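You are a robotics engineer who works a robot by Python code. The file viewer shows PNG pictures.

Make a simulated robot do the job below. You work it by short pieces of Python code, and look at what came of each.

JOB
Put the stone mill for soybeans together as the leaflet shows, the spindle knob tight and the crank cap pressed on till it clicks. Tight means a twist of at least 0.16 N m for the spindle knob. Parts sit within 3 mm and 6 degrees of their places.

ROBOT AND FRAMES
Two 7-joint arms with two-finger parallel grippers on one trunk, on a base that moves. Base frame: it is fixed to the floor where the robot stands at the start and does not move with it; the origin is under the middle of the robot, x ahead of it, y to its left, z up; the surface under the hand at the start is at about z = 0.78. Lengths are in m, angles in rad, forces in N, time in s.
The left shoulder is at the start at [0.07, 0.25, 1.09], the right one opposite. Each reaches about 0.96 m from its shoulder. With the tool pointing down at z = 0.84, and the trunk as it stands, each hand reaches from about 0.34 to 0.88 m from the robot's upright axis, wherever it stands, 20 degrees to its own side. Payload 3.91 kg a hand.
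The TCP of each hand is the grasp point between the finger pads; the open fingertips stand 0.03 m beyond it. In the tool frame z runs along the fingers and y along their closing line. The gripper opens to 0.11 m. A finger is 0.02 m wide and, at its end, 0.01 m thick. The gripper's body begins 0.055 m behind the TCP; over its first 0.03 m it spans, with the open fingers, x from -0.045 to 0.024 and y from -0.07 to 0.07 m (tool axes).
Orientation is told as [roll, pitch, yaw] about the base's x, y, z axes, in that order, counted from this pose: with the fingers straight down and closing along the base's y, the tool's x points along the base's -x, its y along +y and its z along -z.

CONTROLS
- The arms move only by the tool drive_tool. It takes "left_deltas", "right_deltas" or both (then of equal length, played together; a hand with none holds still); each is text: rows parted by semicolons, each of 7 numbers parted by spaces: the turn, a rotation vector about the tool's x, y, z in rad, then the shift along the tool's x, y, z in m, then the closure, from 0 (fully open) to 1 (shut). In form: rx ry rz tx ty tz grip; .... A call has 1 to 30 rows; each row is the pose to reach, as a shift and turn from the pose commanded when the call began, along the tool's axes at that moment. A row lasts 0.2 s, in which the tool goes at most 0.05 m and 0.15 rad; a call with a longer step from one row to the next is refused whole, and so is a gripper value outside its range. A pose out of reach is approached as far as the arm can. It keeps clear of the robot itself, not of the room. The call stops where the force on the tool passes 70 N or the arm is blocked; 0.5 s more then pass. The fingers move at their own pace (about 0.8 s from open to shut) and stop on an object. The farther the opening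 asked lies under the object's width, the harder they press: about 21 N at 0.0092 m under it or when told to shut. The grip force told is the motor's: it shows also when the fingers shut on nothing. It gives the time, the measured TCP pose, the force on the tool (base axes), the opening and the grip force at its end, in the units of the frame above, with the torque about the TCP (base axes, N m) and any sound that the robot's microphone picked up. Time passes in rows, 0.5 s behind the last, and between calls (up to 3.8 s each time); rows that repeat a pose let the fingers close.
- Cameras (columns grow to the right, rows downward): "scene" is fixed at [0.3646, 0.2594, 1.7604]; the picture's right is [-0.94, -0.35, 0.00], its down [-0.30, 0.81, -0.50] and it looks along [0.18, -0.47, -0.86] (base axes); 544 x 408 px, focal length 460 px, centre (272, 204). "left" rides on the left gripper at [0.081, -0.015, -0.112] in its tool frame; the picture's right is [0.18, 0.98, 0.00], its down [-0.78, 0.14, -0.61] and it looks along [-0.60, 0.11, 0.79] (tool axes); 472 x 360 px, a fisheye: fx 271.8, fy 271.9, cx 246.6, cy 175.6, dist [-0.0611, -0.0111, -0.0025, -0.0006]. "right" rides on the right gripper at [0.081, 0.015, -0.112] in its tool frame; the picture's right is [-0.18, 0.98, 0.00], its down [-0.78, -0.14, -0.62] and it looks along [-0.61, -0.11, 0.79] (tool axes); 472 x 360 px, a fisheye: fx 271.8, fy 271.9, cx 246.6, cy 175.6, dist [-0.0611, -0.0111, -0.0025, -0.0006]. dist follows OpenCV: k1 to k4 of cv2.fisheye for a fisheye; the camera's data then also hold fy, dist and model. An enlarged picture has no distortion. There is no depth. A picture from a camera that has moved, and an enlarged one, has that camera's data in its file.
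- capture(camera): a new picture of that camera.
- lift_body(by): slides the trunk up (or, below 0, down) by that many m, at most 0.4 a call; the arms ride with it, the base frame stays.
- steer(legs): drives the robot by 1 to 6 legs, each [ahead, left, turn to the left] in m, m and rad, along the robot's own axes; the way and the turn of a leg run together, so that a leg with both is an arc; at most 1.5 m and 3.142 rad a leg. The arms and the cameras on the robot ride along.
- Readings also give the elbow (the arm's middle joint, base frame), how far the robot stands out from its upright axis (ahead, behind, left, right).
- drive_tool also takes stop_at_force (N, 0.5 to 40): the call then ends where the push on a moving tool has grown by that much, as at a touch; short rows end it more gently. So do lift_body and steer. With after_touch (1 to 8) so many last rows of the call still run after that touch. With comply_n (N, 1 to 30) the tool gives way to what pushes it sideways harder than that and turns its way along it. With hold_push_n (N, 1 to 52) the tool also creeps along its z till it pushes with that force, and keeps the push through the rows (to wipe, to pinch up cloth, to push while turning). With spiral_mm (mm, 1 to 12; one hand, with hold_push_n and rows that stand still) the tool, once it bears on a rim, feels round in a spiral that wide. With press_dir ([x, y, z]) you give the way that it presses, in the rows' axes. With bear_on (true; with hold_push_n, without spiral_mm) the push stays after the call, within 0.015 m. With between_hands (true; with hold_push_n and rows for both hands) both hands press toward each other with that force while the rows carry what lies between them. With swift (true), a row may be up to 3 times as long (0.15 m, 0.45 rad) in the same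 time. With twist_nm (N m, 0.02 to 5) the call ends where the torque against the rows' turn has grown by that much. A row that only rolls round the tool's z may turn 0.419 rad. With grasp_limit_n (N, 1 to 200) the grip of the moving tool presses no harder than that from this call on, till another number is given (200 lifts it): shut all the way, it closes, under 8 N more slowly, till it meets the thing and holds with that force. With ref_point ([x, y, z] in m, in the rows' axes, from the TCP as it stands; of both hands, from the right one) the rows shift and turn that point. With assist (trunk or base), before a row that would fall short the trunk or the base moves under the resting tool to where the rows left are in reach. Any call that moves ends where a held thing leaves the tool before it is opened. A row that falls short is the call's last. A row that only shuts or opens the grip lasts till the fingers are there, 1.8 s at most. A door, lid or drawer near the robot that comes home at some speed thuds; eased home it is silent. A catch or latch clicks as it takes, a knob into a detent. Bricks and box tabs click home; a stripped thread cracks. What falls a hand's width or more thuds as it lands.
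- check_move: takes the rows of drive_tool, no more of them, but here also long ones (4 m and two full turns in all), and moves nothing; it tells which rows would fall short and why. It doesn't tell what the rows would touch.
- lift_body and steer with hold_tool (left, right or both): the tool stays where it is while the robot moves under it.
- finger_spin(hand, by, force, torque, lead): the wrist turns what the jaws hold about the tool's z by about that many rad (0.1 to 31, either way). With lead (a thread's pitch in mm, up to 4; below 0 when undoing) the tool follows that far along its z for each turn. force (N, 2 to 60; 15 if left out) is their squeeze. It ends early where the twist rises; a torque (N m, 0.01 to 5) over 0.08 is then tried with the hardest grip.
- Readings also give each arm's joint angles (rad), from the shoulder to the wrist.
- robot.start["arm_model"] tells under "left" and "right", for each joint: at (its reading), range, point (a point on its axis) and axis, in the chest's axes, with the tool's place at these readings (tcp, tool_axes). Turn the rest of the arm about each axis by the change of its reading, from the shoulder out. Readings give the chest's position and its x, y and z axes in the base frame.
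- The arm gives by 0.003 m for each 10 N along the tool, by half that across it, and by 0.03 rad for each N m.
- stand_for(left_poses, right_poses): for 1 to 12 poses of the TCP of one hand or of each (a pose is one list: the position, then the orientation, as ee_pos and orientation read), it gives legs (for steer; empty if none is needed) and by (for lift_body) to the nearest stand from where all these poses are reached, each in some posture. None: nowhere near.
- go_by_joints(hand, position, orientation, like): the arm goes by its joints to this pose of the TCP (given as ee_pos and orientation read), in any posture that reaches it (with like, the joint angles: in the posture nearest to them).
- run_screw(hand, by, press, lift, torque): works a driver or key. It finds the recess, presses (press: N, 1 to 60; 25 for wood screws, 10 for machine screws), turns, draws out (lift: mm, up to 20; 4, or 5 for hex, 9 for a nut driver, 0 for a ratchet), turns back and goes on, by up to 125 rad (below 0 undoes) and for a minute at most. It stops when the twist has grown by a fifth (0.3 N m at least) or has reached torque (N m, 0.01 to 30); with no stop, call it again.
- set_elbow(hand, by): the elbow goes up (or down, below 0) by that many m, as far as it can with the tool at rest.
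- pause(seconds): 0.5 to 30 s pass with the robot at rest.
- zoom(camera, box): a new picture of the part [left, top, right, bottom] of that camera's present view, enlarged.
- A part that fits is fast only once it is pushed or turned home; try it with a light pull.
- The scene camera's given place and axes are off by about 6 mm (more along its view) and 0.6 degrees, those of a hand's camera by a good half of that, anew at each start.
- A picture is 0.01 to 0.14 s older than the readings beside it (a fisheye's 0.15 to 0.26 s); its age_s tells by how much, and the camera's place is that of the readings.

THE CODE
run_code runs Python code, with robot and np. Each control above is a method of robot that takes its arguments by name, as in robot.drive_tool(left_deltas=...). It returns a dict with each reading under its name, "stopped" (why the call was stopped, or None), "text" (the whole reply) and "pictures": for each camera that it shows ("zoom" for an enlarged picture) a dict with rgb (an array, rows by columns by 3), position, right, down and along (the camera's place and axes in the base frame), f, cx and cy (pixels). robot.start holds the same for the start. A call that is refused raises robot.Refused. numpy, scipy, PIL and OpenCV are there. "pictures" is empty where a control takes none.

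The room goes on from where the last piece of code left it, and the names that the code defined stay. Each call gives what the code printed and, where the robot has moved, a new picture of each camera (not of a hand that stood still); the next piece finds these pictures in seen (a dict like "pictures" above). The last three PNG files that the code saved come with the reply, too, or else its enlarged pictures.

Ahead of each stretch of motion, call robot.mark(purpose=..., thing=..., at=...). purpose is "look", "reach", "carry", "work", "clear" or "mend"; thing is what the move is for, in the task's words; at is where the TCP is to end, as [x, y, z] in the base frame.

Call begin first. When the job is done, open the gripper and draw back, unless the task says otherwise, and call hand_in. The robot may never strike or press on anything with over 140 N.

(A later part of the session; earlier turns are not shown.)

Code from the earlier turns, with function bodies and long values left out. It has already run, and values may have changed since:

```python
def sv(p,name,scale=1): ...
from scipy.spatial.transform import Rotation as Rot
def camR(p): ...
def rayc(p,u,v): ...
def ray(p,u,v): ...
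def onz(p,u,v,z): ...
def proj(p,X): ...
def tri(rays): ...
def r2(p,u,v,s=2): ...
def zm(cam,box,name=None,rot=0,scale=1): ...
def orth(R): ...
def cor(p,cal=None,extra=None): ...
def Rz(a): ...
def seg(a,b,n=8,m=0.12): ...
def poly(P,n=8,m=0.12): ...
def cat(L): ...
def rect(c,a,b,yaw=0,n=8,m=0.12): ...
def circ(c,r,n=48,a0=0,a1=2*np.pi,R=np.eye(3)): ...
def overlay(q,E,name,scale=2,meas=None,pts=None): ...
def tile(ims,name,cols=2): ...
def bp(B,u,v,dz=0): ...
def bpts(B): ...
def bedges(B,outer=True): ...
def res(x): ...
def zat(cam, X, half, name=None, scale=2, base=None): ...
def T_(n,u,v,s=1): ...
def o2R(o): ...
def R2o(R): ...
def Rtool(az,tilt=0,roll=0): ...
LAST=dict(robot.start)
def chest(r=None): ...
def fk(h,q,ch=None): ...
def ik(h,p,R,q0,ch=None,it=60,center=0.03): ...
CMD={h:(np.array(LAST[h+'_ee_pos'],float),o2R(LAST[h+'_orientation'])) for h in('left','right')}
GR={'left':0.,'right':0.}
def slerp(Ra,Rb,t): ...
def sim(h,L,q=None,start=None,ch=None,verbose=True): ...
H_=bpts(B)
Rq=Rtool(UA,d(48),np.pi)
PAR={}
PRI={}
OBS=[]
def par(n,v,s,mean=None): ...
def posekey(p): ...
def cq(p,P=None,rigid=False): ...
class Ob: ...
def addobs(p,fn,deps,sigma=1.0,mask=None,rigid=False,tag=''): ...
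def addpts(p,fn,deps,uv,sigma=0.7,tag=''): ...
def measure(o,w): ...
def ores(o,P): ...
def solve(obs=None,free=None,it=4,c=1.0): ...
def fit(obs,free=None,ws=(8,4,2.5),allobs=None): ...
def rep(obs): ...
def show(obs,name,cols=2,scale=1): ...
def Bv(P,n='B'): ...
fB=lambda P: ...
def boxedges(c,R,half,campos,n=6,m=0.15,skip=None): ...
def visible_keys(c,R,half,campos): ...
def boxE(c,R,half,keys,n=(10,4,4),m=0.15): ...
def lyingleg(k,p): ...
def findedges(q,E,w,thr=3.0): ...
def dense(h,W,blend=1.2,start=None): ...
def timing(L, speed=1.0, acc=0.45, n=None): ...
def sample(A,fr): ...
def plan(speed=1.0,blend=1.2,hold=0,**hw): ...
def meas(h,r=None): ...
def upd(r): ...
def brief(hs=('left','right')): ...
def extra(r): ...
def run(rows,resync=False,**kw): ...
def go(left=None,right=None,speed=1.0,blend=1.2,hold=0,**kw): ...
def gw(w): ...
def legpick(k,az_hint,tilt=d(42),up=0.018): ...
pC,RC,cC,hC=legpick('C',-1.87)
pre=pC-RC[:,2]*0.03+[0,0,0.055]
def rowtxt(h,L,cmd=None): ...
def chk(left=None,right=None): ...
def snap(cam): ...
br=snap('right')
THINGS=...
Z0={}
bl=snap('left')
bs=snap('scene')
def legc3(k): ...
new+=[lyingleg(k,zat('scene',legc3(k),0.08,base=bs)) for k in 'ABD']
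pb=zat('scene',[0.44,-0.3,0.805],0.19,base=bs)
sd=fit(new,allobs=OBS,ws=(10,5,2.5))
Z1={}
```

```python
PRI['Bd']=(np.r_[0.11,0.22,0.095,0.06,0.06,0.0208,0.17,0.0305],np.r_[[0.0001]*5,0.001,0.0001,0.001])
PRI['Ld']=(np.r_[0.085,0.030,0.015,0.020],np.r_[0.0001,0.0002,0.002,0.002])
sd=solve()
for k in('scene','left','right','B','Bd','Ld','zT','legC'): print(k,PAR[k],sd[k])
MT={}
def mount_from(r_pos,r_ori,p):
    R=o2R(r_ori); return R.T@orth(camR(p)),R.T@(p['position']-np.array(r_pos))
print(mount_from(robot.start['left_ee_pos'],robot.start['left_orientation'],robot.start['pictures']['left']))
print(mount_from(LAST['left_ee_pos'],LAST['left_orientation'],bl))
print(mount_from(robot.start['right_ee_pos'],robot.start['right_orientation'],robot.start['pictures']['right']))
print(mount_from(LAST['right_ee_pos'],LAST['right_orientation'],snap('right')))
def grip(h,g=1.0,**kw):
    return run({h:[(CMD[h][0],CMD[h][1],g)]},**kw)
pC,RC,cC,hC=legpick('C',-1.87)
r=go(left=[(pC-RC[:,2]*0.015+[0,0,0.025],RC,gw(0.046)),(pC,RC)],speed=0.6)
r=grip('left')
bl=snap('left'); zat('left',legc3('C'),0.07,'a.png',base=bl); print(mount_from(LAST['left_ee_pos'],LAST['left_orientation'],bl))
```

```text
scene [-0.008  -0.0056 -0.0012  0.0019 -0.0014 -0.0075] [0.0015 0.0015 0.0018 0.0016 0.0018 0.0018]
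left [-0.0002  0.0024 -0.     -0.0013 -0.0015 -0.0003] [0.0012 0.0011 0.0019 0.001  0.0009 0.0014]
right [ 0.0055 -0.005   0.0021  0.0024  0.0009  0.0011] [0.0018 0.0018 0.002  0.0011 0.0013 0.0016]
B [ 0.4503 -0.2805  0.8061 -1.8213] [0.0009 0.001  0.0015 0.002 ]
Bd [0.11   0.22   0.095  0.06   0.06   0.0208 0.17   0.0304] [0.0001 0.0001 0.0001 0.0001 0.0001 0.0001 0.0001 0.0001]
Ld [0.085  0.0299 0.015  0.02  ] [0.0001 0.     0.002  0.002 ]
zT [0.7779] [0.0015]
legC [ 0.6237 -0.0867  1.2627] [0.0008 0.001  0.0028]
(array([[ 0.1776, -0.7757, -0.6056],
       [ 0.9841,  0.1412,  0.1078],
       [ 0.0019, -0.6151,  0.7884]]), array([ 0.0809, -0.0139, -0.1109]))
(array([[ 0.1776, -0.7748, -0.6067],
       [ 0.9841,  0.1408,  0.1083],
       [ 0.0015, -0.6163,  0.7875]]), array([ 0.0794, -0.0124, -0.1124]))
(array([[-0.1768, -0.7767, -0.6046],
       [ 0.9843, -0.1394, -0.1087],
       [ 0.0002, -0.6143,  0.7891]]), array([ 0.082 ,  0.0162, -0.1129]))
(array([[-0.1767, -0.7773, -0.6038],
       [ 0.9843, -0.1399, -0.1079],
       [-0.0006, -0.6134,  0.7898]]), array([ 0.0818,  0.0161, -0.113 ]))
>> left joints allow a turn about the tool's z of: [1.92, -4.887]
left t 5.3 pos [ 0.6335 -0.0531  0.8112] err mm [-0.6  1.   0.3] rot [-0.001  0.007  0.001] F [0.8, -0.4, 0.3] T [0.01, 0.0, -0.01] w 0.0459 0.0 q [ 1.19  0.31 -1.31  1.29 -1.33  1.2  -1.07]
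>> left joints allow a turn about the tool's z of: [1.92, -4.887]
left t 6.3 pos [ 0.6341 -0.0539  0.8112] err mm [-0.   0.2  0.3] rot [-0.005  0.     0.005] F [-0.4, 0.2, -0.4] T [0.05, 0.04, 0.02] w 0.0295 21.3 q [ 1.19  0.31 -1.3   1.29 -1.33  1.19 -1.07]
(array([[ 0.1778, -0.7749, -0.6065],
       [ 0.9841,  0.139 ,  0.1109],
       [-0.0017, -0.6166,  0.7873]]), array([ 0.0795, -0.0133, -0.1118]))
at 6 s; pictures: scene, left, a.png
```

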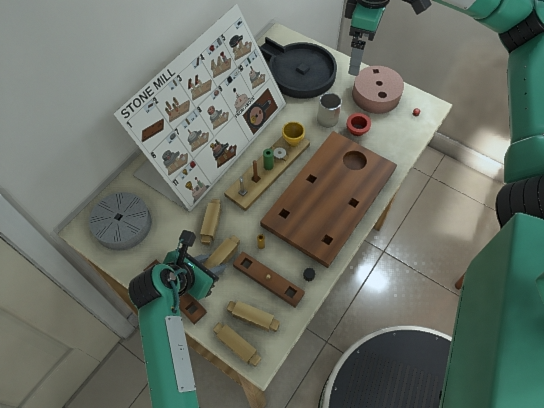

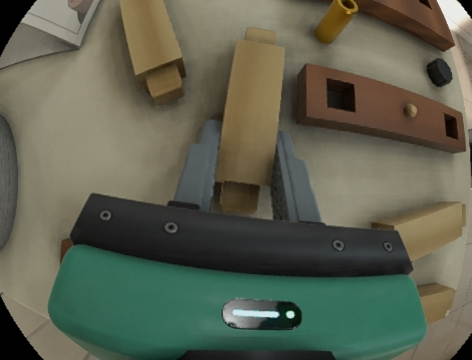

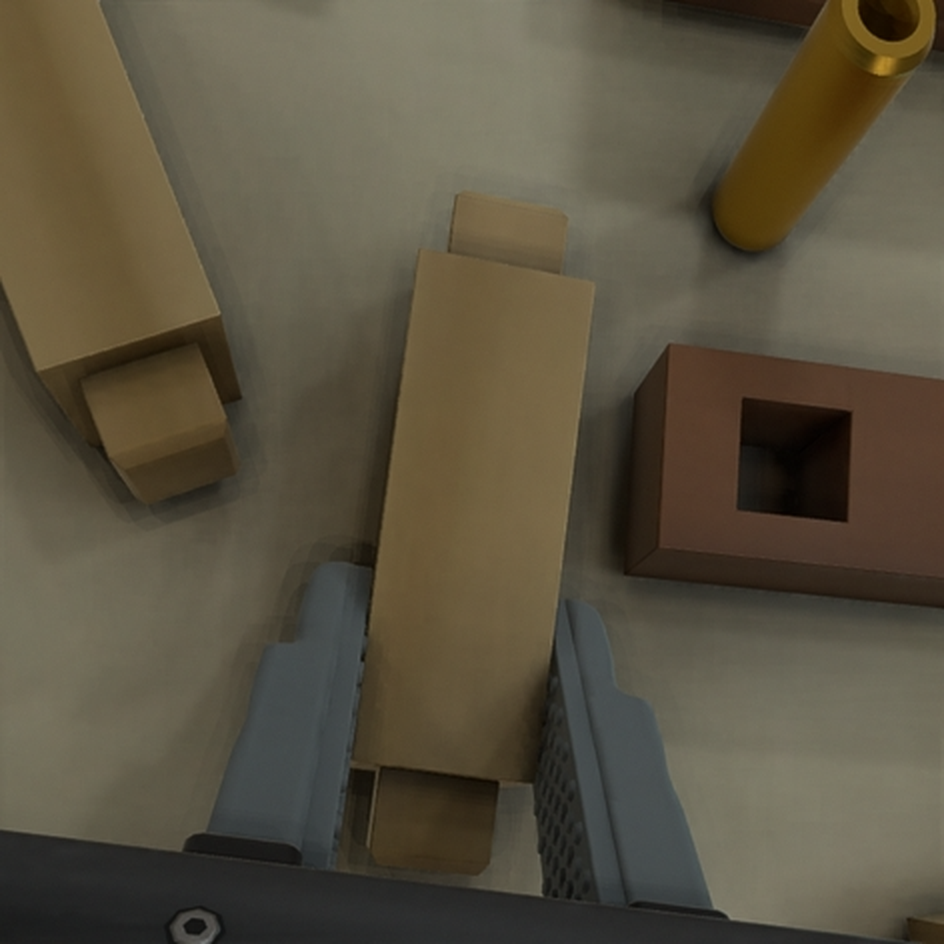

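```python
MT={'left':(orth(np.array([[0.1776,0.9841,0],[-0.7755,0.14,-0.6157],[-0.606,0.1094,0.788]]).T),np.array([0.081,-0.015,-0.112])),
    'right':(orth(np.array([[-0.1768,0.9843,0],[-0.7767,-0.1395,-0.6142],[-0.6045,-0.1086,0.7892]]).T),np.array([0.081,0.015,-0.112]))}
def toolT(p,P=None,rigid=False):
    P=P or PAR; h=p['cam']; q=cor(p,{h:np.zeros(6)},None if rigid else P[posekey(p)])
    R=camR(q)@MT[h][0].T; return q['position']-R@MT[h][1],R
HELD={}
def hold_new(name,hp,c,R,sig_):
    """object with world pose (c,R) is now held by the hand whose picture is hp; y is centred"""
    tp,tR=toolT(hp); cl=tR.T@(c-tp); Rl=tR.T@R
    print('in hand',cl)
    HELD[name]=(cl,Rl); par(name,np.zeros(6),sig_)
def heldT(name,hp,P=None,rigid=False):
    P=P or PAR; tp,tR=toolT(hp,P,rigid); cl,Rl=HELD[name]; v=P[name]
    return tp+tR@(cl+v[3:]),tR@Rot.from_rotvec(v[:3]).as_matrix()@Rl
def heldloc(name):
    cl,Rl=HELD[name]; v=PAR[name]; return cl+v[3:],Rot.from_rotvec(v[:3]).as_matrix()@Rl
def legE(c,R,P,keys,keys2,frac=(0.0,1.0)):
    L=P['Ld']; E=[boxE(c,R,np.array([L[0],L[1],L[1]])/2,keys,n=(10,6,6))]
    # lower tenon (+x end), straight part only
    if keys2: E.append(boxE(c+R[:,0]*(L[0]/2+0.0075),R,np.array([0.005,L[3]/2,L[3]/2]),keys2,n=(4,4,4),m=0.1))
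    return cat(E)
def heldleg(name,hp,p):
    rigid=(p['cam']==hp['cam']); c,R=heldT(name,hp); cp=cq(p)['position']; L=PAR['Ld']
    keys=visible_keys(c,R,np.array([L[0],L[1],L[1]])/2,cp)
    keys=[k for k in keys if k[0]==0 or not(((k[0]==1 and k[2]==-1) or (k[0]==2 and k[1]==-1)) and not rigid)]
    k2=[k for k in visible_keys(c+R[:,0]*0.05,R,np.array([0.007,0.01,0.01]),cp) if k[0]==0]
    return addobs(p,lambda P:legE(*heldT(name,hp,P,rigid),P,keys,k2),['Ld',name]+([] if rigid else [posekey(hp)]),rigid=rigid,tag=name)
def leg_gripped(name,k,hvec):
    hp=snap('left'); c=np.r_[PAR['leg'+k][:2],PAR['zT'][0]+0.015]
    tp,tR=toolT(hp); y=tR[:,1]; x=hvec-y*(y@hvec); x/=np.linalg.norm(x); c=c-y*(y@(c-tp))
    hold_new(name,hp,c,np.c_[x,y,np.cross(x,y)],[0.006,0.01,0.006,0.0012,0.0004,0.0012])
    o=heldleg(name,hp,zat('left',c,0.062,base=hp)); fit([o],allobs=OBS,ws=(8,4,2)); rep([o]); print(PAR[name]); return o
def leg_place_pose(name,hole,gap):
    """tool pose that has the leg upright, its lower shoulder 'gap' above the board"""
    cl,Rl=heldloc(name); Bq=Bv(PAR); Hh=bpts(Bq)[hole]
    y=Rtool(Bq[3],0,np.pi)[:,1]; x=np.array([0,0,-1.]); Rw=np.c_[x,y,np.cross(x,y)]
    R=Rw@Rl.T; return Hh+[0,0,gap+0.0425]-R@cl,R
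o=leg_gripped('hC','C',hC); show([o],'a.png')
pq,Rq=leg_place_pose('hC','hFR',0.027); print(pq,R2o(Rq),Rq[:,2],PAR['left'])
W=[(pC+[0,0,0.06],RC),(pC+[-0.02,-0.03,0.15],RC@Rz(-0.4)),([0.55,-0.2,0.975],RC@Rz(-np.pi/2)),(pq+[0,0.01,0.05],Rq@Rz(0.15)),(pq,Rq)]
chk(left=W)
rows=plan(left=W)['left']; print(len(rows))
cl,Rl=heldloc('hC')
for p,R,g in rows[::2]: print(np.round(p,3),'leg tip',np.round(p+R@(cl+Rl[:,0]*0.058),3),'cam',np.round(p+R@MT['left'][1],3))
```

```text
in hand [ 0.0148 -0.      0.0365]
hC left 39 med|r| 0.18 | 
[ 0.0046  0.0006 -0.005   0.0003 -0.0003 -0.0005]
[ 0.4967 -0.3361  0.9121] [ 0.0102 -0.8341 -1.8293] [-0.1795 -0.7187 -0.6718] [ 0.      0.0024  0.0007  0.0004 -0.0008 -0.0012]
left 7 rows: every row is in reach
27
[ 0.634 -0.054  0.821] leg tip [ 0.607 -0.143  0.804] cam [ 0.653 -0.045  0.958]
[ 0.631 -0.059  0.886] leg tip [ 0.607 -0.15   0.869] cam [ 0.655 -0.051  1.023]
[ 0.617 -0.08   0.947] leg tip [ 0.609 -0.172  0.928] cam [ 0.663 -0.071  1.078]
[ 0.602 -0.105  0.963] leg tip [ 0.609 -0.197  0.939] cam [ 0.668 -0.093  1.085]
[ 0.587 -0.132  0.967] leg tip [ 0.607 -0.219  0.935] cam [ 0.67  -0.111  1.076]
[ 0.572 -0.159  0.97 ] leg tip [ 0.603 -0.239  0.929] cam [ 0.668 -0.125  1.066]
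[ 0.558 -0.186  0.973] leg tip [ 0.596 -0.257  0.922] cam [ 0.66  -0.137  1.054]
[ 0.545 -0.212  0.974] leg tip [ 0.586 -0.272  0.913] cam [ 0.649 -0.145  1.039]
[ 0.535 -0.235  0.971] leg tip [ 0.575 -0.285  0.901] cam [ 0.634 -0.151  1.02 ]
[ 0.525 -0.259  0.969] leg tip [ 0.56  -0.298  0.89 ] cam [ 0.613 -0.157  1.004]
[ 0.515 -0.282  0.967] leg tip [ 0.541 -0.313  0.881] cam [ 0.587 -0.166  0.99 ]
[ 0.505 -0.306  0.964] leg tip [ 0.52  -0.329  0.873] cam [ 0.557 -0.178  0.981]
[ 0.497 -0.328  0.948] leg tip [ 0.499 -0.346  0.855] cam [ 0.526 -0.193  0.963]
[ 0.497 -0.336  0.912] leg tip [ 0.492 -0.352  0.819] cam [ 0.516 -0.199  0.927]
at 6 s; pictures: scene, a.png
```

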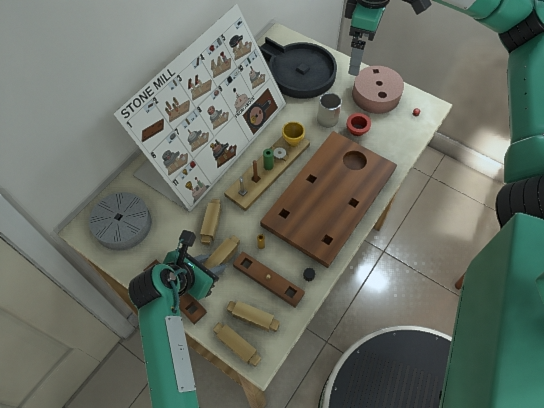

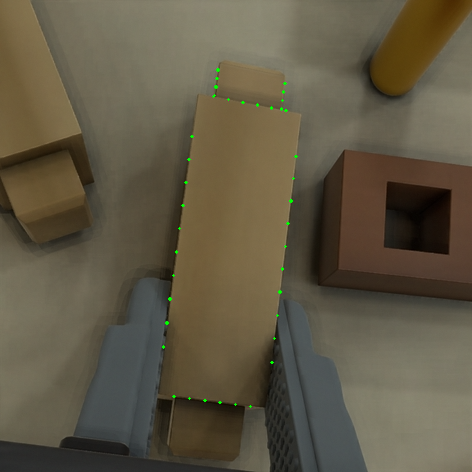

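```python
robot.mark(purpose='carry',thing='leg',at=list(map(float,pq-[0,0,0.027])))
r=go(left=W)
br=snap('right')
def leg_look(name,hole,scene=True):
    hp=snap('left'); c,R=heldT(name,hp); Hh=bpts(Bv(PAR))[hole]; mid=(c+Hh)/2
    p1=zat('left',mid+[0,0,0.005],0.065,base=hp); br=snap('right'); p2=zat('right',mid,0.075,base=br)
    ob=[heldleg(name,hp,p1),heldleg(name,hp,p2),addobs(p1,fB,['B','Bd'],tag='B'),addobs(p2,fB,['B','Bd'],tag='B')]
    p3=zat('left',Hh,0.16,base=hp); ob.append(addobs(p3,fB,['B','Bd'],tag='B'))
    if scene:
        p4=zat('scene',mid,0.11,base=bs); ob+=[heldleg(name,hp,p4),addobs(p4,fB,['B','Bd'],tag='B')]
    return hp,ob
hp,ob=leg_look('hC','hFR'); show(ob,'a.png')
```

```text
>> left joints allow a turn about the tool's z of: [5.585, -1.222]
left t 12.2 pos [ 0.4944 -0.3353  0.9132] err mm [-2.3  0.8  1.1] rot [-0.004 -0.003  0.002] F [0.3, 0.0, 0.5] T [0.01, 0.01, 0.02] w 0.0295 21.3 q [ 1.58 -0.16 -1.71  1.29 -1.09  0.67  2.53]
at 12 s; pictures: scene, left, a.png
```

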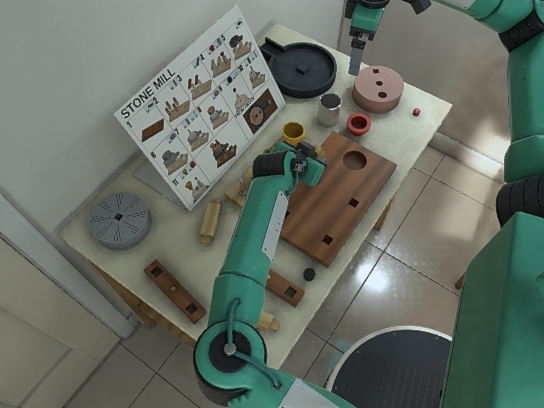

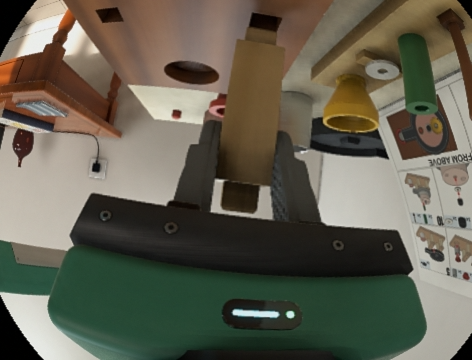

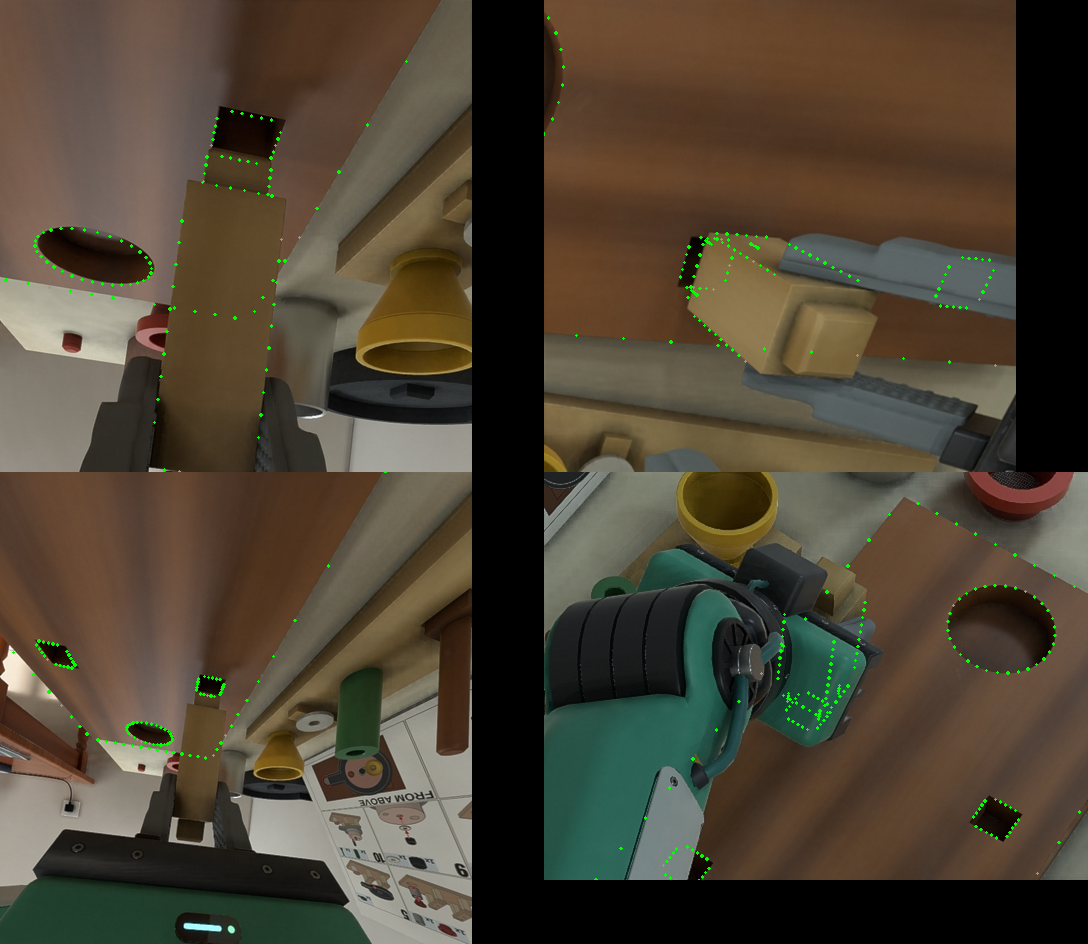

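```python
def hit(cp,X,box,grow):
    c,R,half=box; o=R.T@(cp-c); D=(X-cp)@R; hf=np.array(half)+grow
    with np.errstate(divide='ignore',invalid='ignore'):
        t1=(-hf-o)/D; t2=(hf-o)/D
    tn=np.minimum(t1,t2).max(1); tf=np.maximum(t1,t2).min(1)
    return (tn<tf)&(tn<1)&(tf>0)
def hitcyl(cp,X,cyl,grow):
    c,r,z0,z1=cyl; r=r+grow; z0=z0-grow; z1=z1+grow; D=X-cp; o=cp[:2]-np.array(c[:2])
    a=(D[:,:2]**2).sum(1); b=D[:,:2]@o; cc=o@o-r*r; disc=b*b-a*cc; sq=np.sqrt(np.maximum(disc,0))
    ta,tb=(z0-cp[2])/D[:,2],(z1-cp[2])/D[:,2]
    tn=np.maximum((-b-sq)/a,np.minimum(ta,tb)); tf=np.minimum((-b+sq)/a,np.maximum(ta,tb))
    return (disc>0)&(tn<tf)&(tn<1)&(tf>0)
def vis(cp,X,own=(),other=()):
    ok=np.ones(len(X),bool)
    for b in own: ok&=~(hit if len(b)==3 else hitcyl)(cp,X,b,-0.0002)
    for b in other: ok&=~(hit if len(b)==3 else hitcyl)(cp,X,b,0.001)
    return ok
def handboxes(h,T=None,w=None):
    p,R=T or meas(h); w=LAST[h+'_grip_width'] if w is None else w; L=[]
    for s_ in(1,-1):
        L.append((p+R@[0,s_*(w/2+0.0056),0.018],R,[0.010,0.0042,0.012]))
        L.append((p+R@[0,s_*(w/2+0.0085),-0.024],R,[0.011,0.007,0.031]))
    L.append((p+R@[-0.0105,0,-0.085],R,[0.0345,0.072,0.03]))
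    L.append((p+R@[0,0,-0.17],R,[0.045,0.045,0.07]))
    return L
STATIC={}
def occl(exclude=()):
    L=handboxes('left')+handboxes('right')
    for k,v in STATIC.items():
        if k not in exclude: L+=v
    return L
def vobs(p,fn,deps,own=(),other=None,rigid=False,tag='',sigma=1.0,exclude=()):
    cp=cq(p,rigid=rigid)['position']; m=vis(cp,fn(PAR)[0],own,occl(exclude) if other is None else other)
    u=proj(cq(p,rigid=rigid),fn(PAR)[0]); Hh,Ww=p['rgb'].shape[:2]; m&=(u[:,0]>-10)&(u[:,0]<Ww+10)&(u[:,1]>-10)&(u[:,1]<Hh+10)
    def f2(P):
        X,T=fn(P); return X[m],T[m]
    if m.sum()==0: return None
    return addobs(p,f2,deps,sigma,rigid=rigid,tag=tag)
ALLK=[(a,s1,s2) for a in range(3) for s1 in(1,-1) for s2 in(1,-1)]
def legboxes(c,R,P=None):
    L=(P or PAR)['Ld']
    return [(c,R,np.array([L[0],L[1],L[1]])/2),(c,R,np.array([L[0]+2*L[2]-0.006,L[3],L[3]])/2)]
def legE2(c,R,P):
    L=P['Ld']; E=[boxE(c,R,np.array([L[0],L[1],L[1]])/2,ALLK,n=(12,6,6),m=0.1)]
    for s_ in(1,-1): E.append(boxE(c+s_*R[:,0]*(L[0]/2+0.006),R,np.array([0.005,L[3]/2,L[3]/2]),ALLK[:4],n=(4,4,4),m=0.1))
    return cat(E)
def heldobs(name,hp,p,Efn,boxfn,dims,**kw):
    rigid=(p['cam']==hp['cam'])
    return vobs(p,lambda P:Efn(*heldT(name,hp,P,rigid),P),dims+[name]+([] if rigid else [posekey(hp)]),own=boxfn(*heldT(name,hp)),rigid=rigid,tag=name,**kw)
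def drop(obs):
    for o in obs:
        if o in OBS: OBS.remove(o)
def clean(L): return [o for o in L if o is not None]
def leg_look(name,hole,Bn='B'):
    hp=snap('left'); c,R=heldT(name,hp); Hh=bpts(Bv(PAR,Bn))[hole]; mid=(c+Hh)/2
    p1=zat('left',mid+[0,0,0.005],0.065,base=hp); br=snap('right'); p2=zat('right',mid+[0,0,0.015],0.075,base=br); p3=zat('left',Hh,0.16,base=hp)
    oc=occl()+legboxes(c,R); f=lambda P:bedges(Bv(P,Bn))
    ob=[heldobs(name,hp,p,legE2,legboxes,['Ld']) for p in(p1,p2)]+[vobs(p,f,[Bn,'Bd'],other=oc,tag='B') for p in(p1,p2,p3)]
    return hp,clean(ob)
def leg_err(name,hp,hole,Bn='B'):
    c,R=heldT(name,hp); Bq=Bv(PAR,Bn); Hh=bpts(Bq)[hole]; tip=c+R[:,0]*0.0575
    y=Rtool(Bq[3],0,np.pi)[:,1]; x=np.array([0,0,-1.]); Rw=np.c_[x,y,np.cross(x,y)]
    dR=Rw@R.T; print('tip-hole mm',(tip-Hh)*1000,'rot needed',Rot.from_matrix(dR).as_rotvec())
    return tip,Hh,dR
drop(ob); hp,ob=leg_look('hC','hFR'); sd=fit(ob,allobs=OBS,ws=(8,4,2)); rep(ob)
for k in('scene','left','right','B','Ld','zT','hC',posekey(hp)): print(k,PAR[k],sd[k])
tip,Hh,dR=leg_err('hC',hp,'hFR'); print(toolT(hp)[0]-CMD['left'][0],Rot.from_matrix(toolT(hp)[1]@CMD['left'][1].T).as_rotvec()); show(ob,'a.png',3)
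```

```text
hC left 55 med|r| 0.25 | hC right 63 med|r| 0.20 | B left 61 med|r| 0.20 | B right 19 med|r| 0.17 | B left 92 med|r| 0.13 | 
scene [-0.0084 -0.0058 -0.0027  0.0024 -0.001  -0.0089] [0.0015 0.0013 0.0013 0.0014 0.0017 0.001 ]
left [-0.0002  0.0018 -0.0012  0.0006 -0.0006 -0.0013] [0.0009 0.001  0.0012 0.0003 0.0006 0.0006]
right [ 0.0049 -0.0034  0.0011  0.0029  0.0005  0.0001] [0.0014 0.0016 0.0015 0.0009 0.001  0.0009]
B [ 0.4496 -0.2795  0.8069 -1.8194] [0.0004 0.0005 0.0007 0.0013]
Ld [0.085  0.0299 0.015  0.0199] [0.0001 0.     0.002  0.0001]
zT [0.7788] [0.0007]
hC [ 0.0052 -0.0027 -0.0066  0.0002 -0.0003 -0.0007] [0.0022 0.003  0.0023 0.0004 0.0003 0.0008]
pose_left_0.5139_-0.1981_0.9268_-0.1384_-0.9875 [-0.0003 -0.0015  0.0002  0.0003  0.0007 -0.0005] [0.0009 0.0009 0.0009 0.0005 0.0005 0.0005]
tip-hole mm [-2.2176  1.1391 13.7128] rot needed [ 0.0086 -0.0004  0.0022]
[-0.0019  0.0015  0.0011] [-0.0059 -0.0019 -0.0004]
at 12 s; pictures: a.png
```

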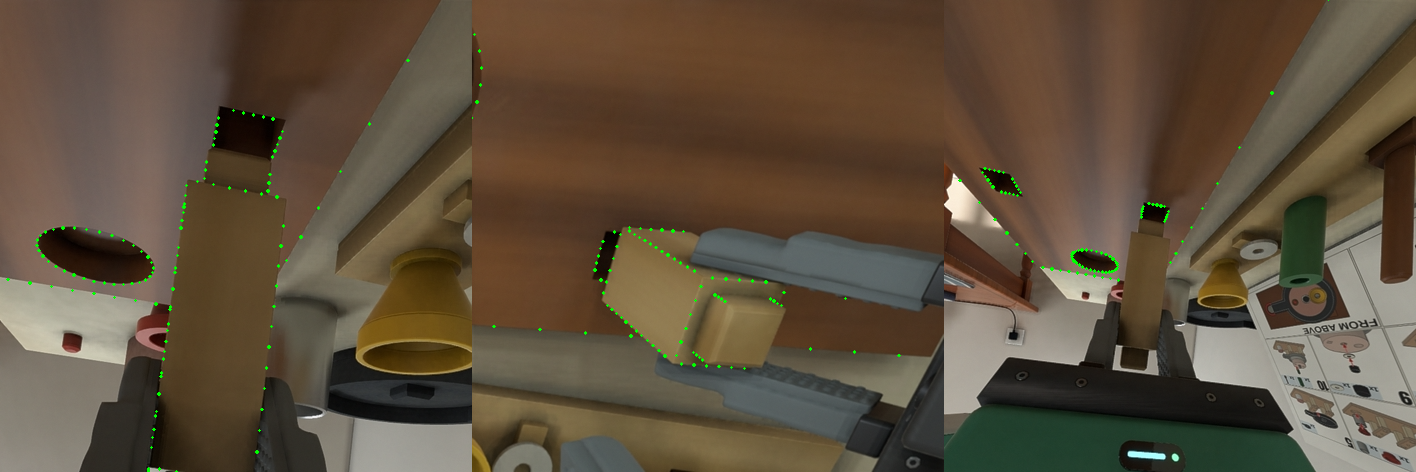

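```python
def nudge(h,pt,target,dR=np.eye(3)):
    """commanded pose that takes the tool-fixed point pt to target and turns by dR about it"""
    p,R=CMD[h]; return np.array(target)+dR@(p-pt),dR@R
p,R=nudge('left',tip,Hh+[0,0,0.003],dR)
r=go(left=[(p,R)],speed=0.3)
hp,ob=leg_look('hC','hFR'); sd=fit(ob,allobs=OBS,ws=(4,2)); rep(ob)
tip,Hh,dR=leg_err('hC',hp,'hFR'); print(toolT(hp)[0]-CMD['left'][0],Rot.from_matrix(toolT(hp)[1]@CMD['left'][1].T).as_rotvec(),PAR[posekey(hp)]); zat('left',Hh+[0,0,0.005],0.03,'a.png',base=hp,scale=1);
```

```text
>> left joints allow a turn about the tool's z of: [5.585, -1.222]
left t 13.1 pos [ 0.4983 -0.3382  0.9018] err mm [-0.6 -0.1  0.3] rot [-0.003  0.005 -0.005] F [0.4, -0.3, -0.1] T [-0.02, 0.0, -0.04] w 0.0295 21.2 q [ 1.56 -0.18 -1.72  1.26 -1.09  0.69  2.52]
hC left 52 med|r| 0.28 | hC right 62 med|r| 0.16 | B left 53 med|r| 0.11 | B right 16 med|r| 0.12 | B left 84 med|r| 0.10 | 
tip-hole mm [-0.713   0.5813  2.3818] rot needed [-0.0034 -0.0066  0.0019]
[-0.0016  0.0018  0.0005] [-0.0025  0.0051 -0.0029] [ 0.0001  0.0005 -0.0001 -0.0006 -0.0004  0.0003]
at 13 s; pictures: scene, left, a.png
```

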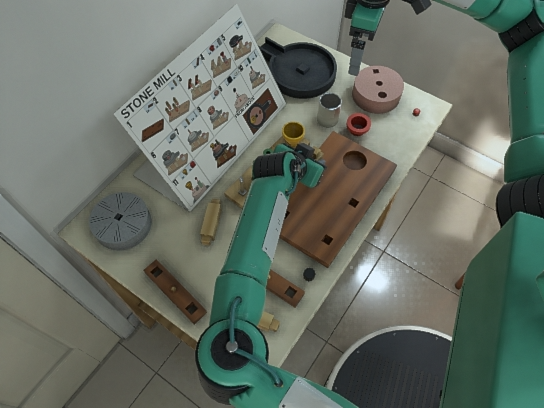

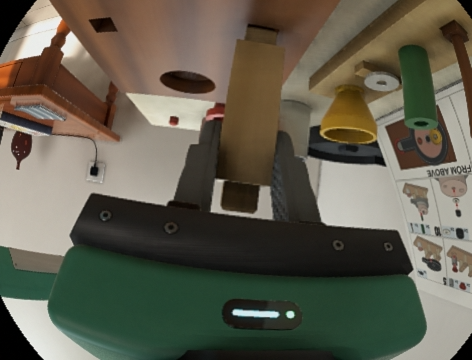

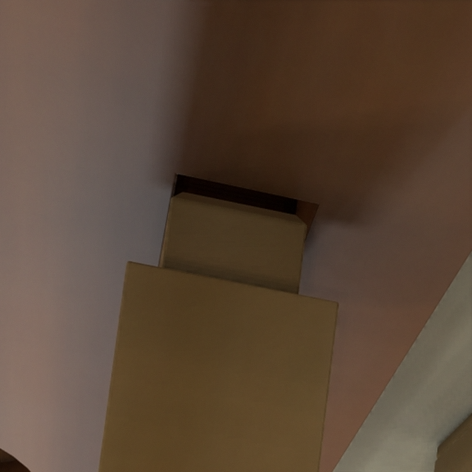

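```python
def line(h,p1,R1=None,n=4,g=None):
    p0,Ra=CMD[h]; R1=Ra if R1 is None else R1; g=GR[h] if g is None else g
    return [(p0+(np.array(p1)-p0)*t,slerp(Ra,R1,t),g) for t in np.arange(1,n+1)/n]
robot.mark(purpose='work',thing='leg',at=list(map(float,CMD['left'][0]-[0,0,0.0175])))
p,R=nudge('left',tip,Hh+[0,0,0.0005],slerp(np.eye(3),dR,0.5))
rows=[(p,R,1.0)]+[(p-[0,0,0.004*k],R,1.0) for k in range(1,6)]
r=run({'left':rows},stop_at_force=14)
hp=snap('left'); tip,Hh,dR=leg_err('hC',hp,'hFR'); zat('left',Hh+[0,0,0.005],0.03,'a.png',base=hp,scale=1);
```

```text
>> left joints allow a turn about the tool's z of: [5.585, -1.222]
left t 14.6 pos [ 0.4986 -0.3387  0.8856] err mm [-0.7 -0.2  6. ] rot [-0.01   0.005  0.002] F [-1.8, 0.7, 7.7] T [-0.03, 0.18, -0.05] w 0.0295 21.1 q [ 1.53 -0.18 -1.74  1.26 -1.1   0.66  2.5 ]
tip-hole mm [ -0.289   -1.7734 -13.5524] rot needed [ 0.0065 -0.0035 -0.0043]
at 15 s; pictures: scene, left, a.png
```

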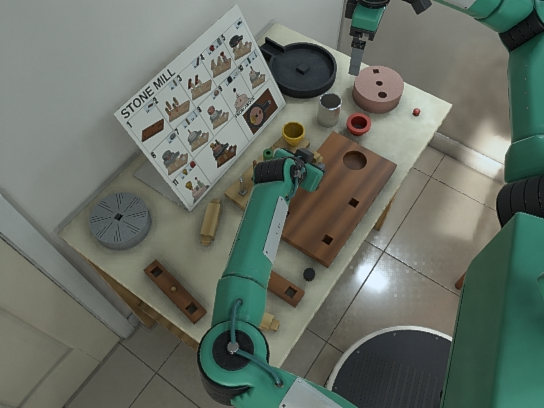

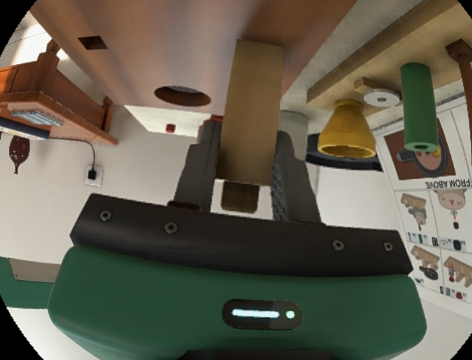

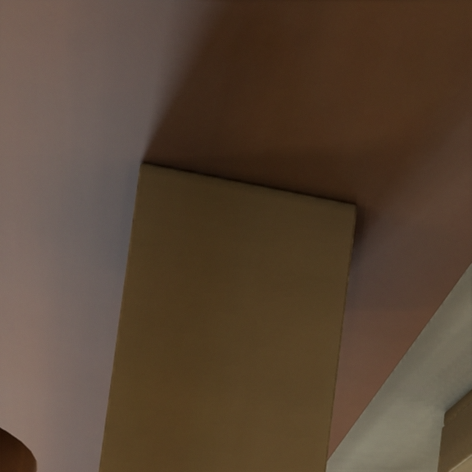

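```python
def standT(P,name,hole,Bn='B'):
    v=P[name]; Bq=Bv(P,Bn); Hh=bpts(Bq)[hole]
    y=Rtool(Bq[3],0,np.pi)[:,1]; x=np.array([0,0,-1.]); Rw=Rot.from_rotvec(v[:3]).as_matrix()@np.c_[x,y,np.cross(x,y)]
    return Hh+v[3:]-Rw[:,0]*0.0425,Rw
def stand_check(name,hole,Bn='B',cams=('left','right'),ws=(5,3,2),name_png='a.png'):
    par(name,np.zeros(6),[0.02,0.02,0.02,0.0004,0.0004,0.003]); c,R=standT(PAR,name,hole,Bn); Hh=bpts(Bv(PAR,Bn))[hole]
    ob=[]; oc=occl()+legboxes(c,R); f=lambda P:bedges(Bv(P,Bn))
    for cam in cams:
        b=snap(cam); p=zat(cam,c-[0,0,0.005],0.07,base=b); p3=zat(cam,Hh,0.16,base=b)
        ob+=[vobs(p,lambda P:legE2(*standT(P,name,hole,Bn),P),[name,Bn,'Bd','Ld'],own=legboxes(c,R)+[(Hh-[0,0,0.0205],np.eye(3),[0.1,0.1,0.02])],tag=name,exclude=(hole,)),vobs(p,f,[Bn,'Bd'],other=oc,tag='B'),vobs(p3,f,[Bn,'Bd'],other=oc,tag='B')]
    ob=clean(ob); sd=fit(ob,allobs=OBS,ws=ws); rep(ob); print(name,PAR[name],sd[name])
    if name_png: show(ob,name_png,4)
    return ob
ob=stand_check('sFR','hFR'); print(PAR['B'],PAR[posekey(hp)])
```

```text
sFR left 65 med|r| 0.26 | B left 47 med|r| 0.15 | B left 84 med|r| 0.20 | sFR right 58 med|r| 0.23 | B right 10 med|r| 0.29 | B right 102 med|r| 0.11 | 
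sFR [ 0.0009  0.0002  0.0052  0.0003 -0.0005  0.0001] [0.0026 0.0017 0.0037 0.0001 0.0002 0.0002]
[ 0.4497 -0.2795  0.8073 -1.8198] [ 0.002   0.0003  0.0008  0.0003 -0.0007 -0.0006]
at 15 s; pictures: a.png
```

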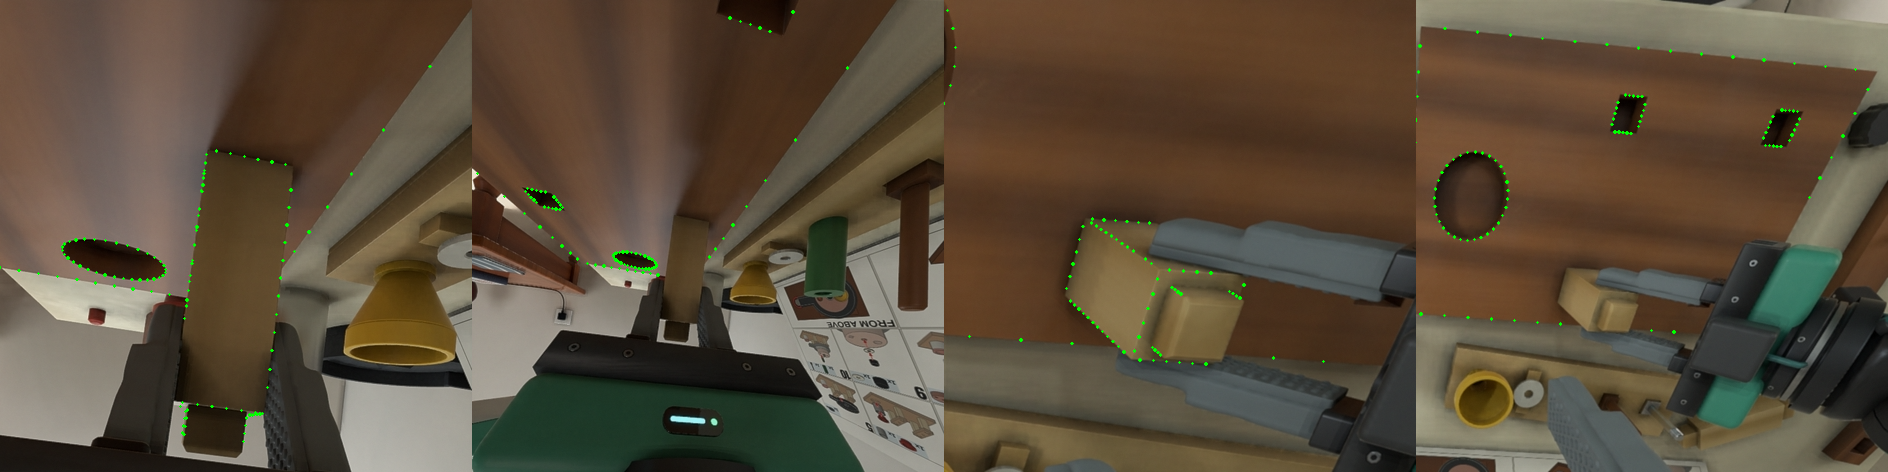

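```python
STATIC['hFR']=legboxes(*standT(PAR,'sFR','hFR'))
def release_rows(h,w,up=0.0,n=2):
    p,R=CMD[h]; p=p+[0,0,up]
    return [(p,R,GR[h])]*(1 if up else 0)+[(p,R,gw(w))]*n
def after(h,rows,W,**kw):
    """rows first, then a planned path from their end"""
    sv_=(CMD[h],GR[h]); CMD[h]=rows[-1][:2]; GR[h]=rows[-1][2]
    try: more=plan(**{h:W},**kw)[h]
    finally: CMD[h],GR[h]=sv_
    return rows+more
def leave_to_leg(k,az,roll_back,mid):
    p,R=CMD['left']; up=meas('left')[0][2]-p[2]-0.001
    robot.mark(purpose='clear',thing='leg',at=list(map(float,p-R[:,2]*0.06)))
    run({'left':release_rows('left',0.05,up)})
    p,R=CMD['left']; pk,Rk,ck,hk=legpick(k,az)
    Rm=slerp(R@Rz(roll_back/2),Rk@Rz(-roll_back/2),0.5)
    W=[(p-R[:,2]*0.05+[0,0,0.02],R),(mid,Rm),(pk-Rk[:,2]*0.025+[0,0,0.07],Rk,gw(0.047)),(pk-Rk[:,2]*0.01+[0,0,0.02],Rk),(pk,Rk)]
    return W,(pk,Rk,ck,hk)
W,(pD,RD,cD,hD)=leave_to_leg('D',-1.37,np.pi+0.4,[0.58,-0.19,0.98])
chk(left=W); rows=plan(left=W)['left']; print(len(rows))
for p,R,g in rows[::3]: print(np.round(p,3),'tip',np.round(p+R[:,2]*0.03,3),'cam',np.round(p+R@MT['left'][1],3))
sim('left',W);
```

```text
>> left joints allow a turn about the tool's z of: [5.585, -1.222]
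left t 15.5 pos [ 0.4978 -0.3395  0.8866] err mm [-1.5 -1.   2. ] rot [0.003 0.001 0.002] F [0.5, 0.8, -0.2] T [0.03, 0.01, -0.02] w 0.0502 0.1 q [ 1.54 -0.18 -1.74  1.26 -1.1   0.66  2.51]
left 7 rows: every row is in reach
26
[ 0.501 -0.333  0.893] tip [ 0.495 -0.354  0.873] cam [ 0.52  -0.196  0.909]
[ 0.518 -0.287  0.944] tip [ 0.514 -0.308  0.924] cam [ 0.552 -0.153  0.962]
[ 0.54  -0.253  0.957] tip [ 0.536 -0.274  0.935] cam [ 0.599 -0.131  0.985]
[ 0.561 -0.22   0.969] tip [ 0.559 -0.241  0.948] cam [ 0.637 -0.114  1.016]
[ 0.583 -0.188  0.977] tip [ 0.582 -0.209  0.956] cam [ 0.665 -0.101  1.048]
[ 0.609 -0.165  0.954] tip [ 0.61  -0.185  0.932] cam [ 0.686 -0.104  1.053]
[ 0.636 -0.141  0.931] tip [ 0.638 -0.161  0.909] cam [ 0.691 -0.104  1.053]
[ 0.662 -0.118  0.908] tip [ 0.666 -0.138  0.885] cam [ 0.685 -0.097  1.043]
[ 0.673 -0.125  0.822] tip [ 0.677 -0.145  0.8  ] cam [ 0.685 -0.108  0.959]
[ 0.508 -0.303  0.938] [ 1.7  -0.11 -1.81  1.34 -0.87  0.64  2.43] err 0.000 elbow [0.46 0.19 1.14]
[ 0.58 -0.19  0.98] [ 1.58  0.17 -1.53  1.48 -1.31  0.85  1.2 ] err 0.000 elbow [0.47 0.3  1.1 ]
[ 0.67  -0.111  0.901] [ 1.42  0.26 -1.48  1.37 -1.49  0.89 -0.35] err 0.000 elbow [0.46 0.33 1.04]
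[ 0.672 -0.121  0.84 ] [ 1.34  0.22 -1.51  1.3  -1.53  0.83 -0.39] err 0.000 elbow [0.45 0.32 1.  ]
[ 0.674 -0.127  0.812] [ 1.3   0.2  -1.52  1.26 -1.54  0.8  -0.42] err 0.000 elbow [0.45 0.31 0.99]
at 16 s; pictures: scene, left
```

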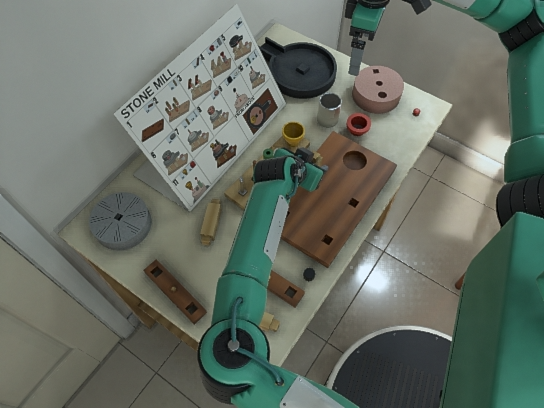

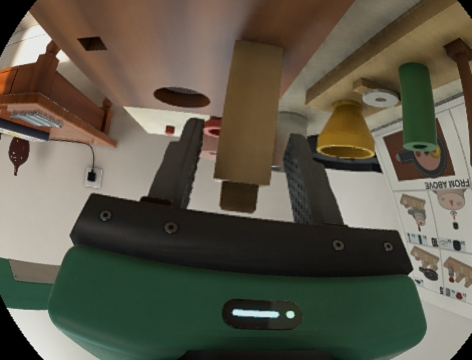

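```python
robot.mark(purpose='reach',thing='leg',at=list(map(float,pD)))
r=go(left=W)
if not r['stopped']:
    r=grip('left')
    o=leg_gripped('hD','D',hD); show([o],'a.png')
    pq,Rq=leg_place_pose('hD','hNR',0.021)
    def carry_leg(pk,Rk,pq,Rq,roll,mid):
        Rm=slerp(Rk@Rz(-roll/2),Rq@Rz(roll/2),0.5)
        return [(pk+[0,0,0.06],Rk),(pk+(np.array(mid)-pk)*[0.25,0.25,0]+[0,0,0.15],slerp(Rk,Rm,0.25)),(mid,Rm),(pq+[0,0.01,0.05],Rq@Rz(0.12)),(pq,Rq)]
    def trace(W,name,step=2):
        rows=plan(left=W)['left']; print(len(rows)); cl,Rl=heldloc(name)
        for p,R,g in rows[::step]: print(np.round(p,3),'leg tip',np.round(p+R@(cl+Rl[:,0]*0.058),3),'cam',np.round(p+R@MT['left'][1],3))
    W=carry_leg(pD,RD,pq,Rq,np.pi,[0.50,-0.18,0.975]); chk(left=W); trace(W,'hD',3)
```

```text
>> left joints allow a turn about the tool's z of: [2.443, -3.491]
left t 21.1 pos [ 0.6719 -0.1277  0.8139] err mm [-1.7 -0.4  1.7] rot [ 0.    -0.001 -0.   ] F [0.5, 0.7, 0.3] T [0.03, -0.04, -0.03] w 0.0465 0.1 q [ 1.33  0.21 -1.55  1.29 -1.53  0.77 -0.4 ]
>> left joints allow a turn about the tool's z of: [2.443, -3.491]
left t 22.1 pos [ 0.6721 -0.1271  0.8124] err mm [-1.5  0.2  0.2] rot [-0.     0.001 -0.   ] F [0.6, -0.2, 1.4] T [-0.05, -0.01, 0.01] w 0.0297 21.1 q [ 1.33  0.21 -1.55  1.29 -1.53  0.78 -0.4 ]
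in hand [ 0.0146 -0.      0.0369]
hD left 40 med|r| 0.14 | 
[ 0.007  -0.0017 -0.0092  0.0007 -0.0004  0.0006]
left 7 rows: every row is in reach
24
[ 0.674 -0.127  0.822] leg tip [ 0.694 -0.22   0.805] cam [ 0.685 -0.11   0.96 ]
[ 0.647 -0.136  0.928] leg tip [ 0.677 -0.224  0.908] cam [ 0.678 -0.112  1.062]
[ 0.595 -0.151  0.966] leg tip [ 0.642 -0.23   0.937] cam [ 0.657 -0.109  1.083]
[ 0.544 -0.167  0.971] leg tip [ 0.599 -0.233  0.929] cam [ 0.623 -0.101  1.064]
[ 0.494 -0.186  0.974] leg tip [ 0.55  -0.238  0.916] cam [ 0.577 -0.095  1.039]
[ 0.455 -0.223  0.968] leg tip [ 0.501 -0.26   0.892] cam [ 0.53  -0.114  1.01 ]
[ 0.417 -0.261  0.963] leg tip [ 0.442 -0.286  0.874] cam [ 0.471 -0.135  0.986]
[ 0.382 -0.297  0.945] leg tip [ 0.383 -0.316  0.851] cam [ 0.409 -0.162  0.959]
at 22 s; pictures: scene, left, a.png
```

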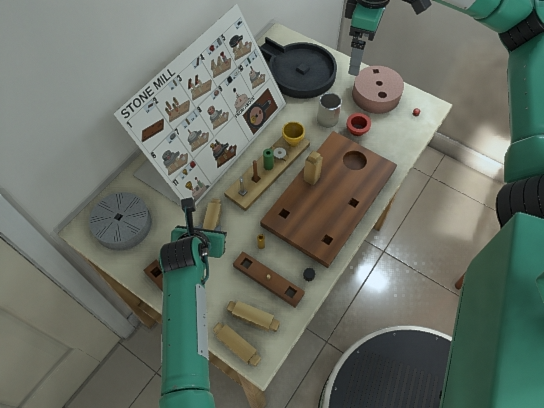

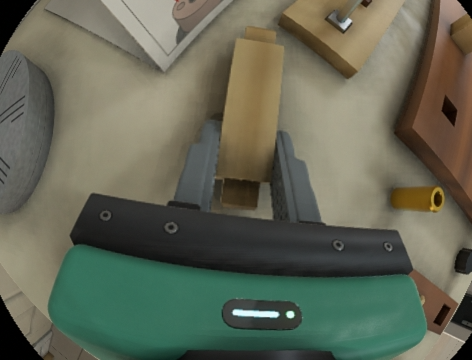

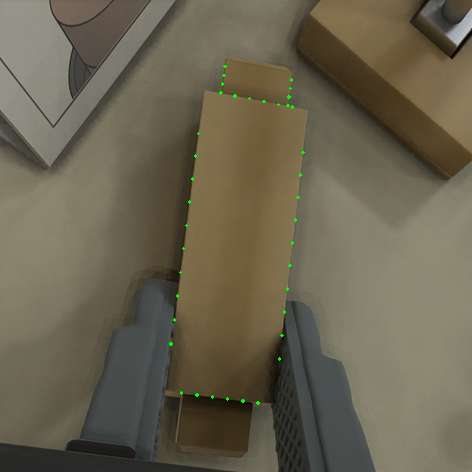

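```python
robot.mark(purpose='carry',thing='leg',at=list(map(float,pq-[0,0,0.021])))
r=go(left=W)
hp,ob=leg_look('hD','hNR'); sd=fit(ob,allobs=OBS,ws=(8,4,2)); rep(ob)
tip,Hh,dR=leg_err('hD',hp,'hNR'); print(toolT(hp)[0]-CMD['left'][0],Rot.from_matrix(toolT(hp)[1]@CMD['left'][1].T).as_rotvec(),PAR[posekey(hp)],PAR['B']); show(ob,'a.png',3)
```

```text
>> left joints allow a turn about the tool's z of: [5.934, -1.745]
left t 27.5 pos [ 0.3809 -0.305   0.9087] err mm [-0.3  0.7  1.2] rot [-0.004  0.002 -0.002] F [0.5, -0.4, 0.1] T [-0.01, -0.03, 0.01] w 0.0297 20.8 q [ 1.74 -0.12 -1.85  1.7  -1.35  0.41  3.01]
hD left 64 med|r| 0.24 | hD right 65 med|r| 0.18 | B left 52 med|r| 0.24 | B right 33 med|r| 0.20 | B left 57 med|r| 0.14 | 
tip-hole mm [-0.5409  1.4265  7.1985] rot needed [ 0.0057 -0.0023  0.0014]
[-0.0002  0.002   0.0013] [-0.0031  0.0022 -0.0023] [-0.0012 -0.0002  0.0004 -0.0002 -0.0005  0.0001] [ 0.4499 -0.2792  0.8076 -1.8202]
at 28 s; pictures: scene, left, a.png
```

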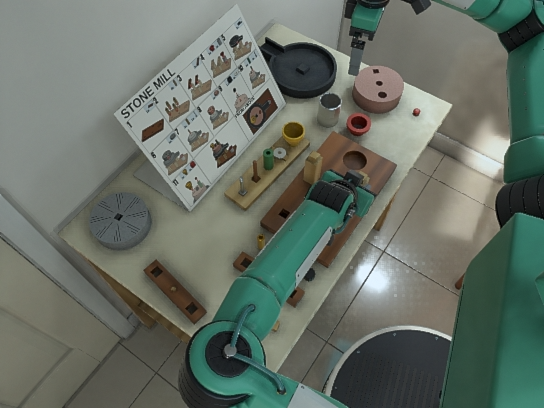

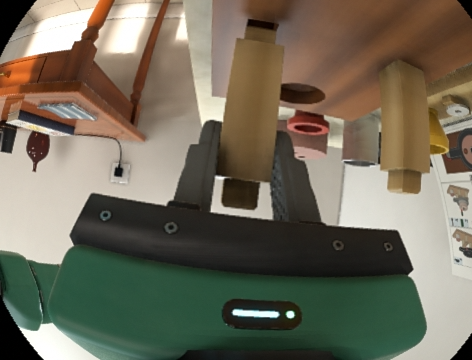

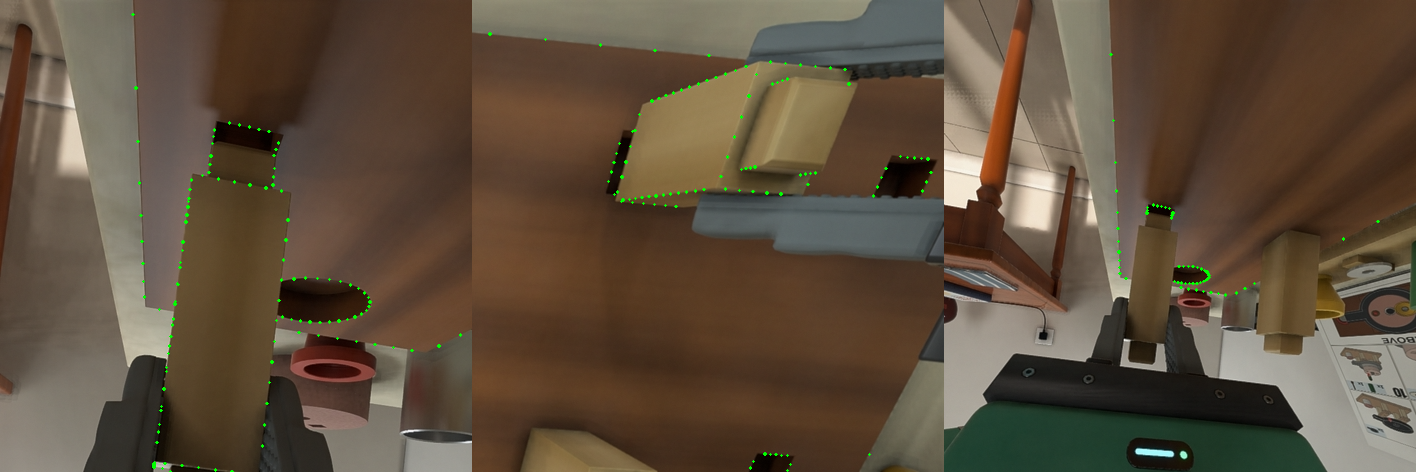

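```python
def insert_rows(h,tip,Hh,dR,depth,over=0.004,step=0.004,mouth=0.002):
    p,R=nudge(h,tip,Hh+[0,0,mouth],slerp(np.eye(3),dR,0.6)); n=int(np.ceil((depth+mouth+over)/step))
    return [(p,R,GR[h])]+[(p-[0,0,(depth+mouth+over)*k/n],R,GR[h]) for k in range(1,n+1)]
rows=insert_rows('left',tip,Hh,dR,0.015)
t=robot.check_move(left_deltas=rowtxt('left',rows))['text']; print(t)
if 'every row' in t:
    robot.mark(purpose='work',thing='leg',at=list(map(float,rows[-1][0]+[0,0,0.004])))
    r=run({'left':rows},stop_at_force=14)
    ob=stand_check('sNR','hNR')
```

```text
every row is in reach
>> left joints allow a turn about the tool's z of: [5.934, -1.92]
left t 29.4 pos [ 0.3817 -0.306   0.8875] err mm [0.1 1.4 6.1] rot [-0.006  0.006  0.003] F [0.9, 2.1, 9.5] T [-0.02, 0.03, -0.03] w 0.0297 20.7 q [ 1.73 -0.14 -1.9   1.68 -1.36  0.36  3.02]
sNR left 61 med|r| 0.17 | B left 41 med|r| 0.16 | B left 52 med|r| 0.16 | sNR right 66 med|r| 0.19 | B right 9 med|r| 0.18 | B right 85 med|r| 0.16 | 
sNR [ 0.      0.0011  0.0073 -0.0004 -0.0003  0.0004] [0.0027 0.0014 0.0033 0.0001 0.0002 0.0002]
at 29 s; pictures: scene, left, a.png
```

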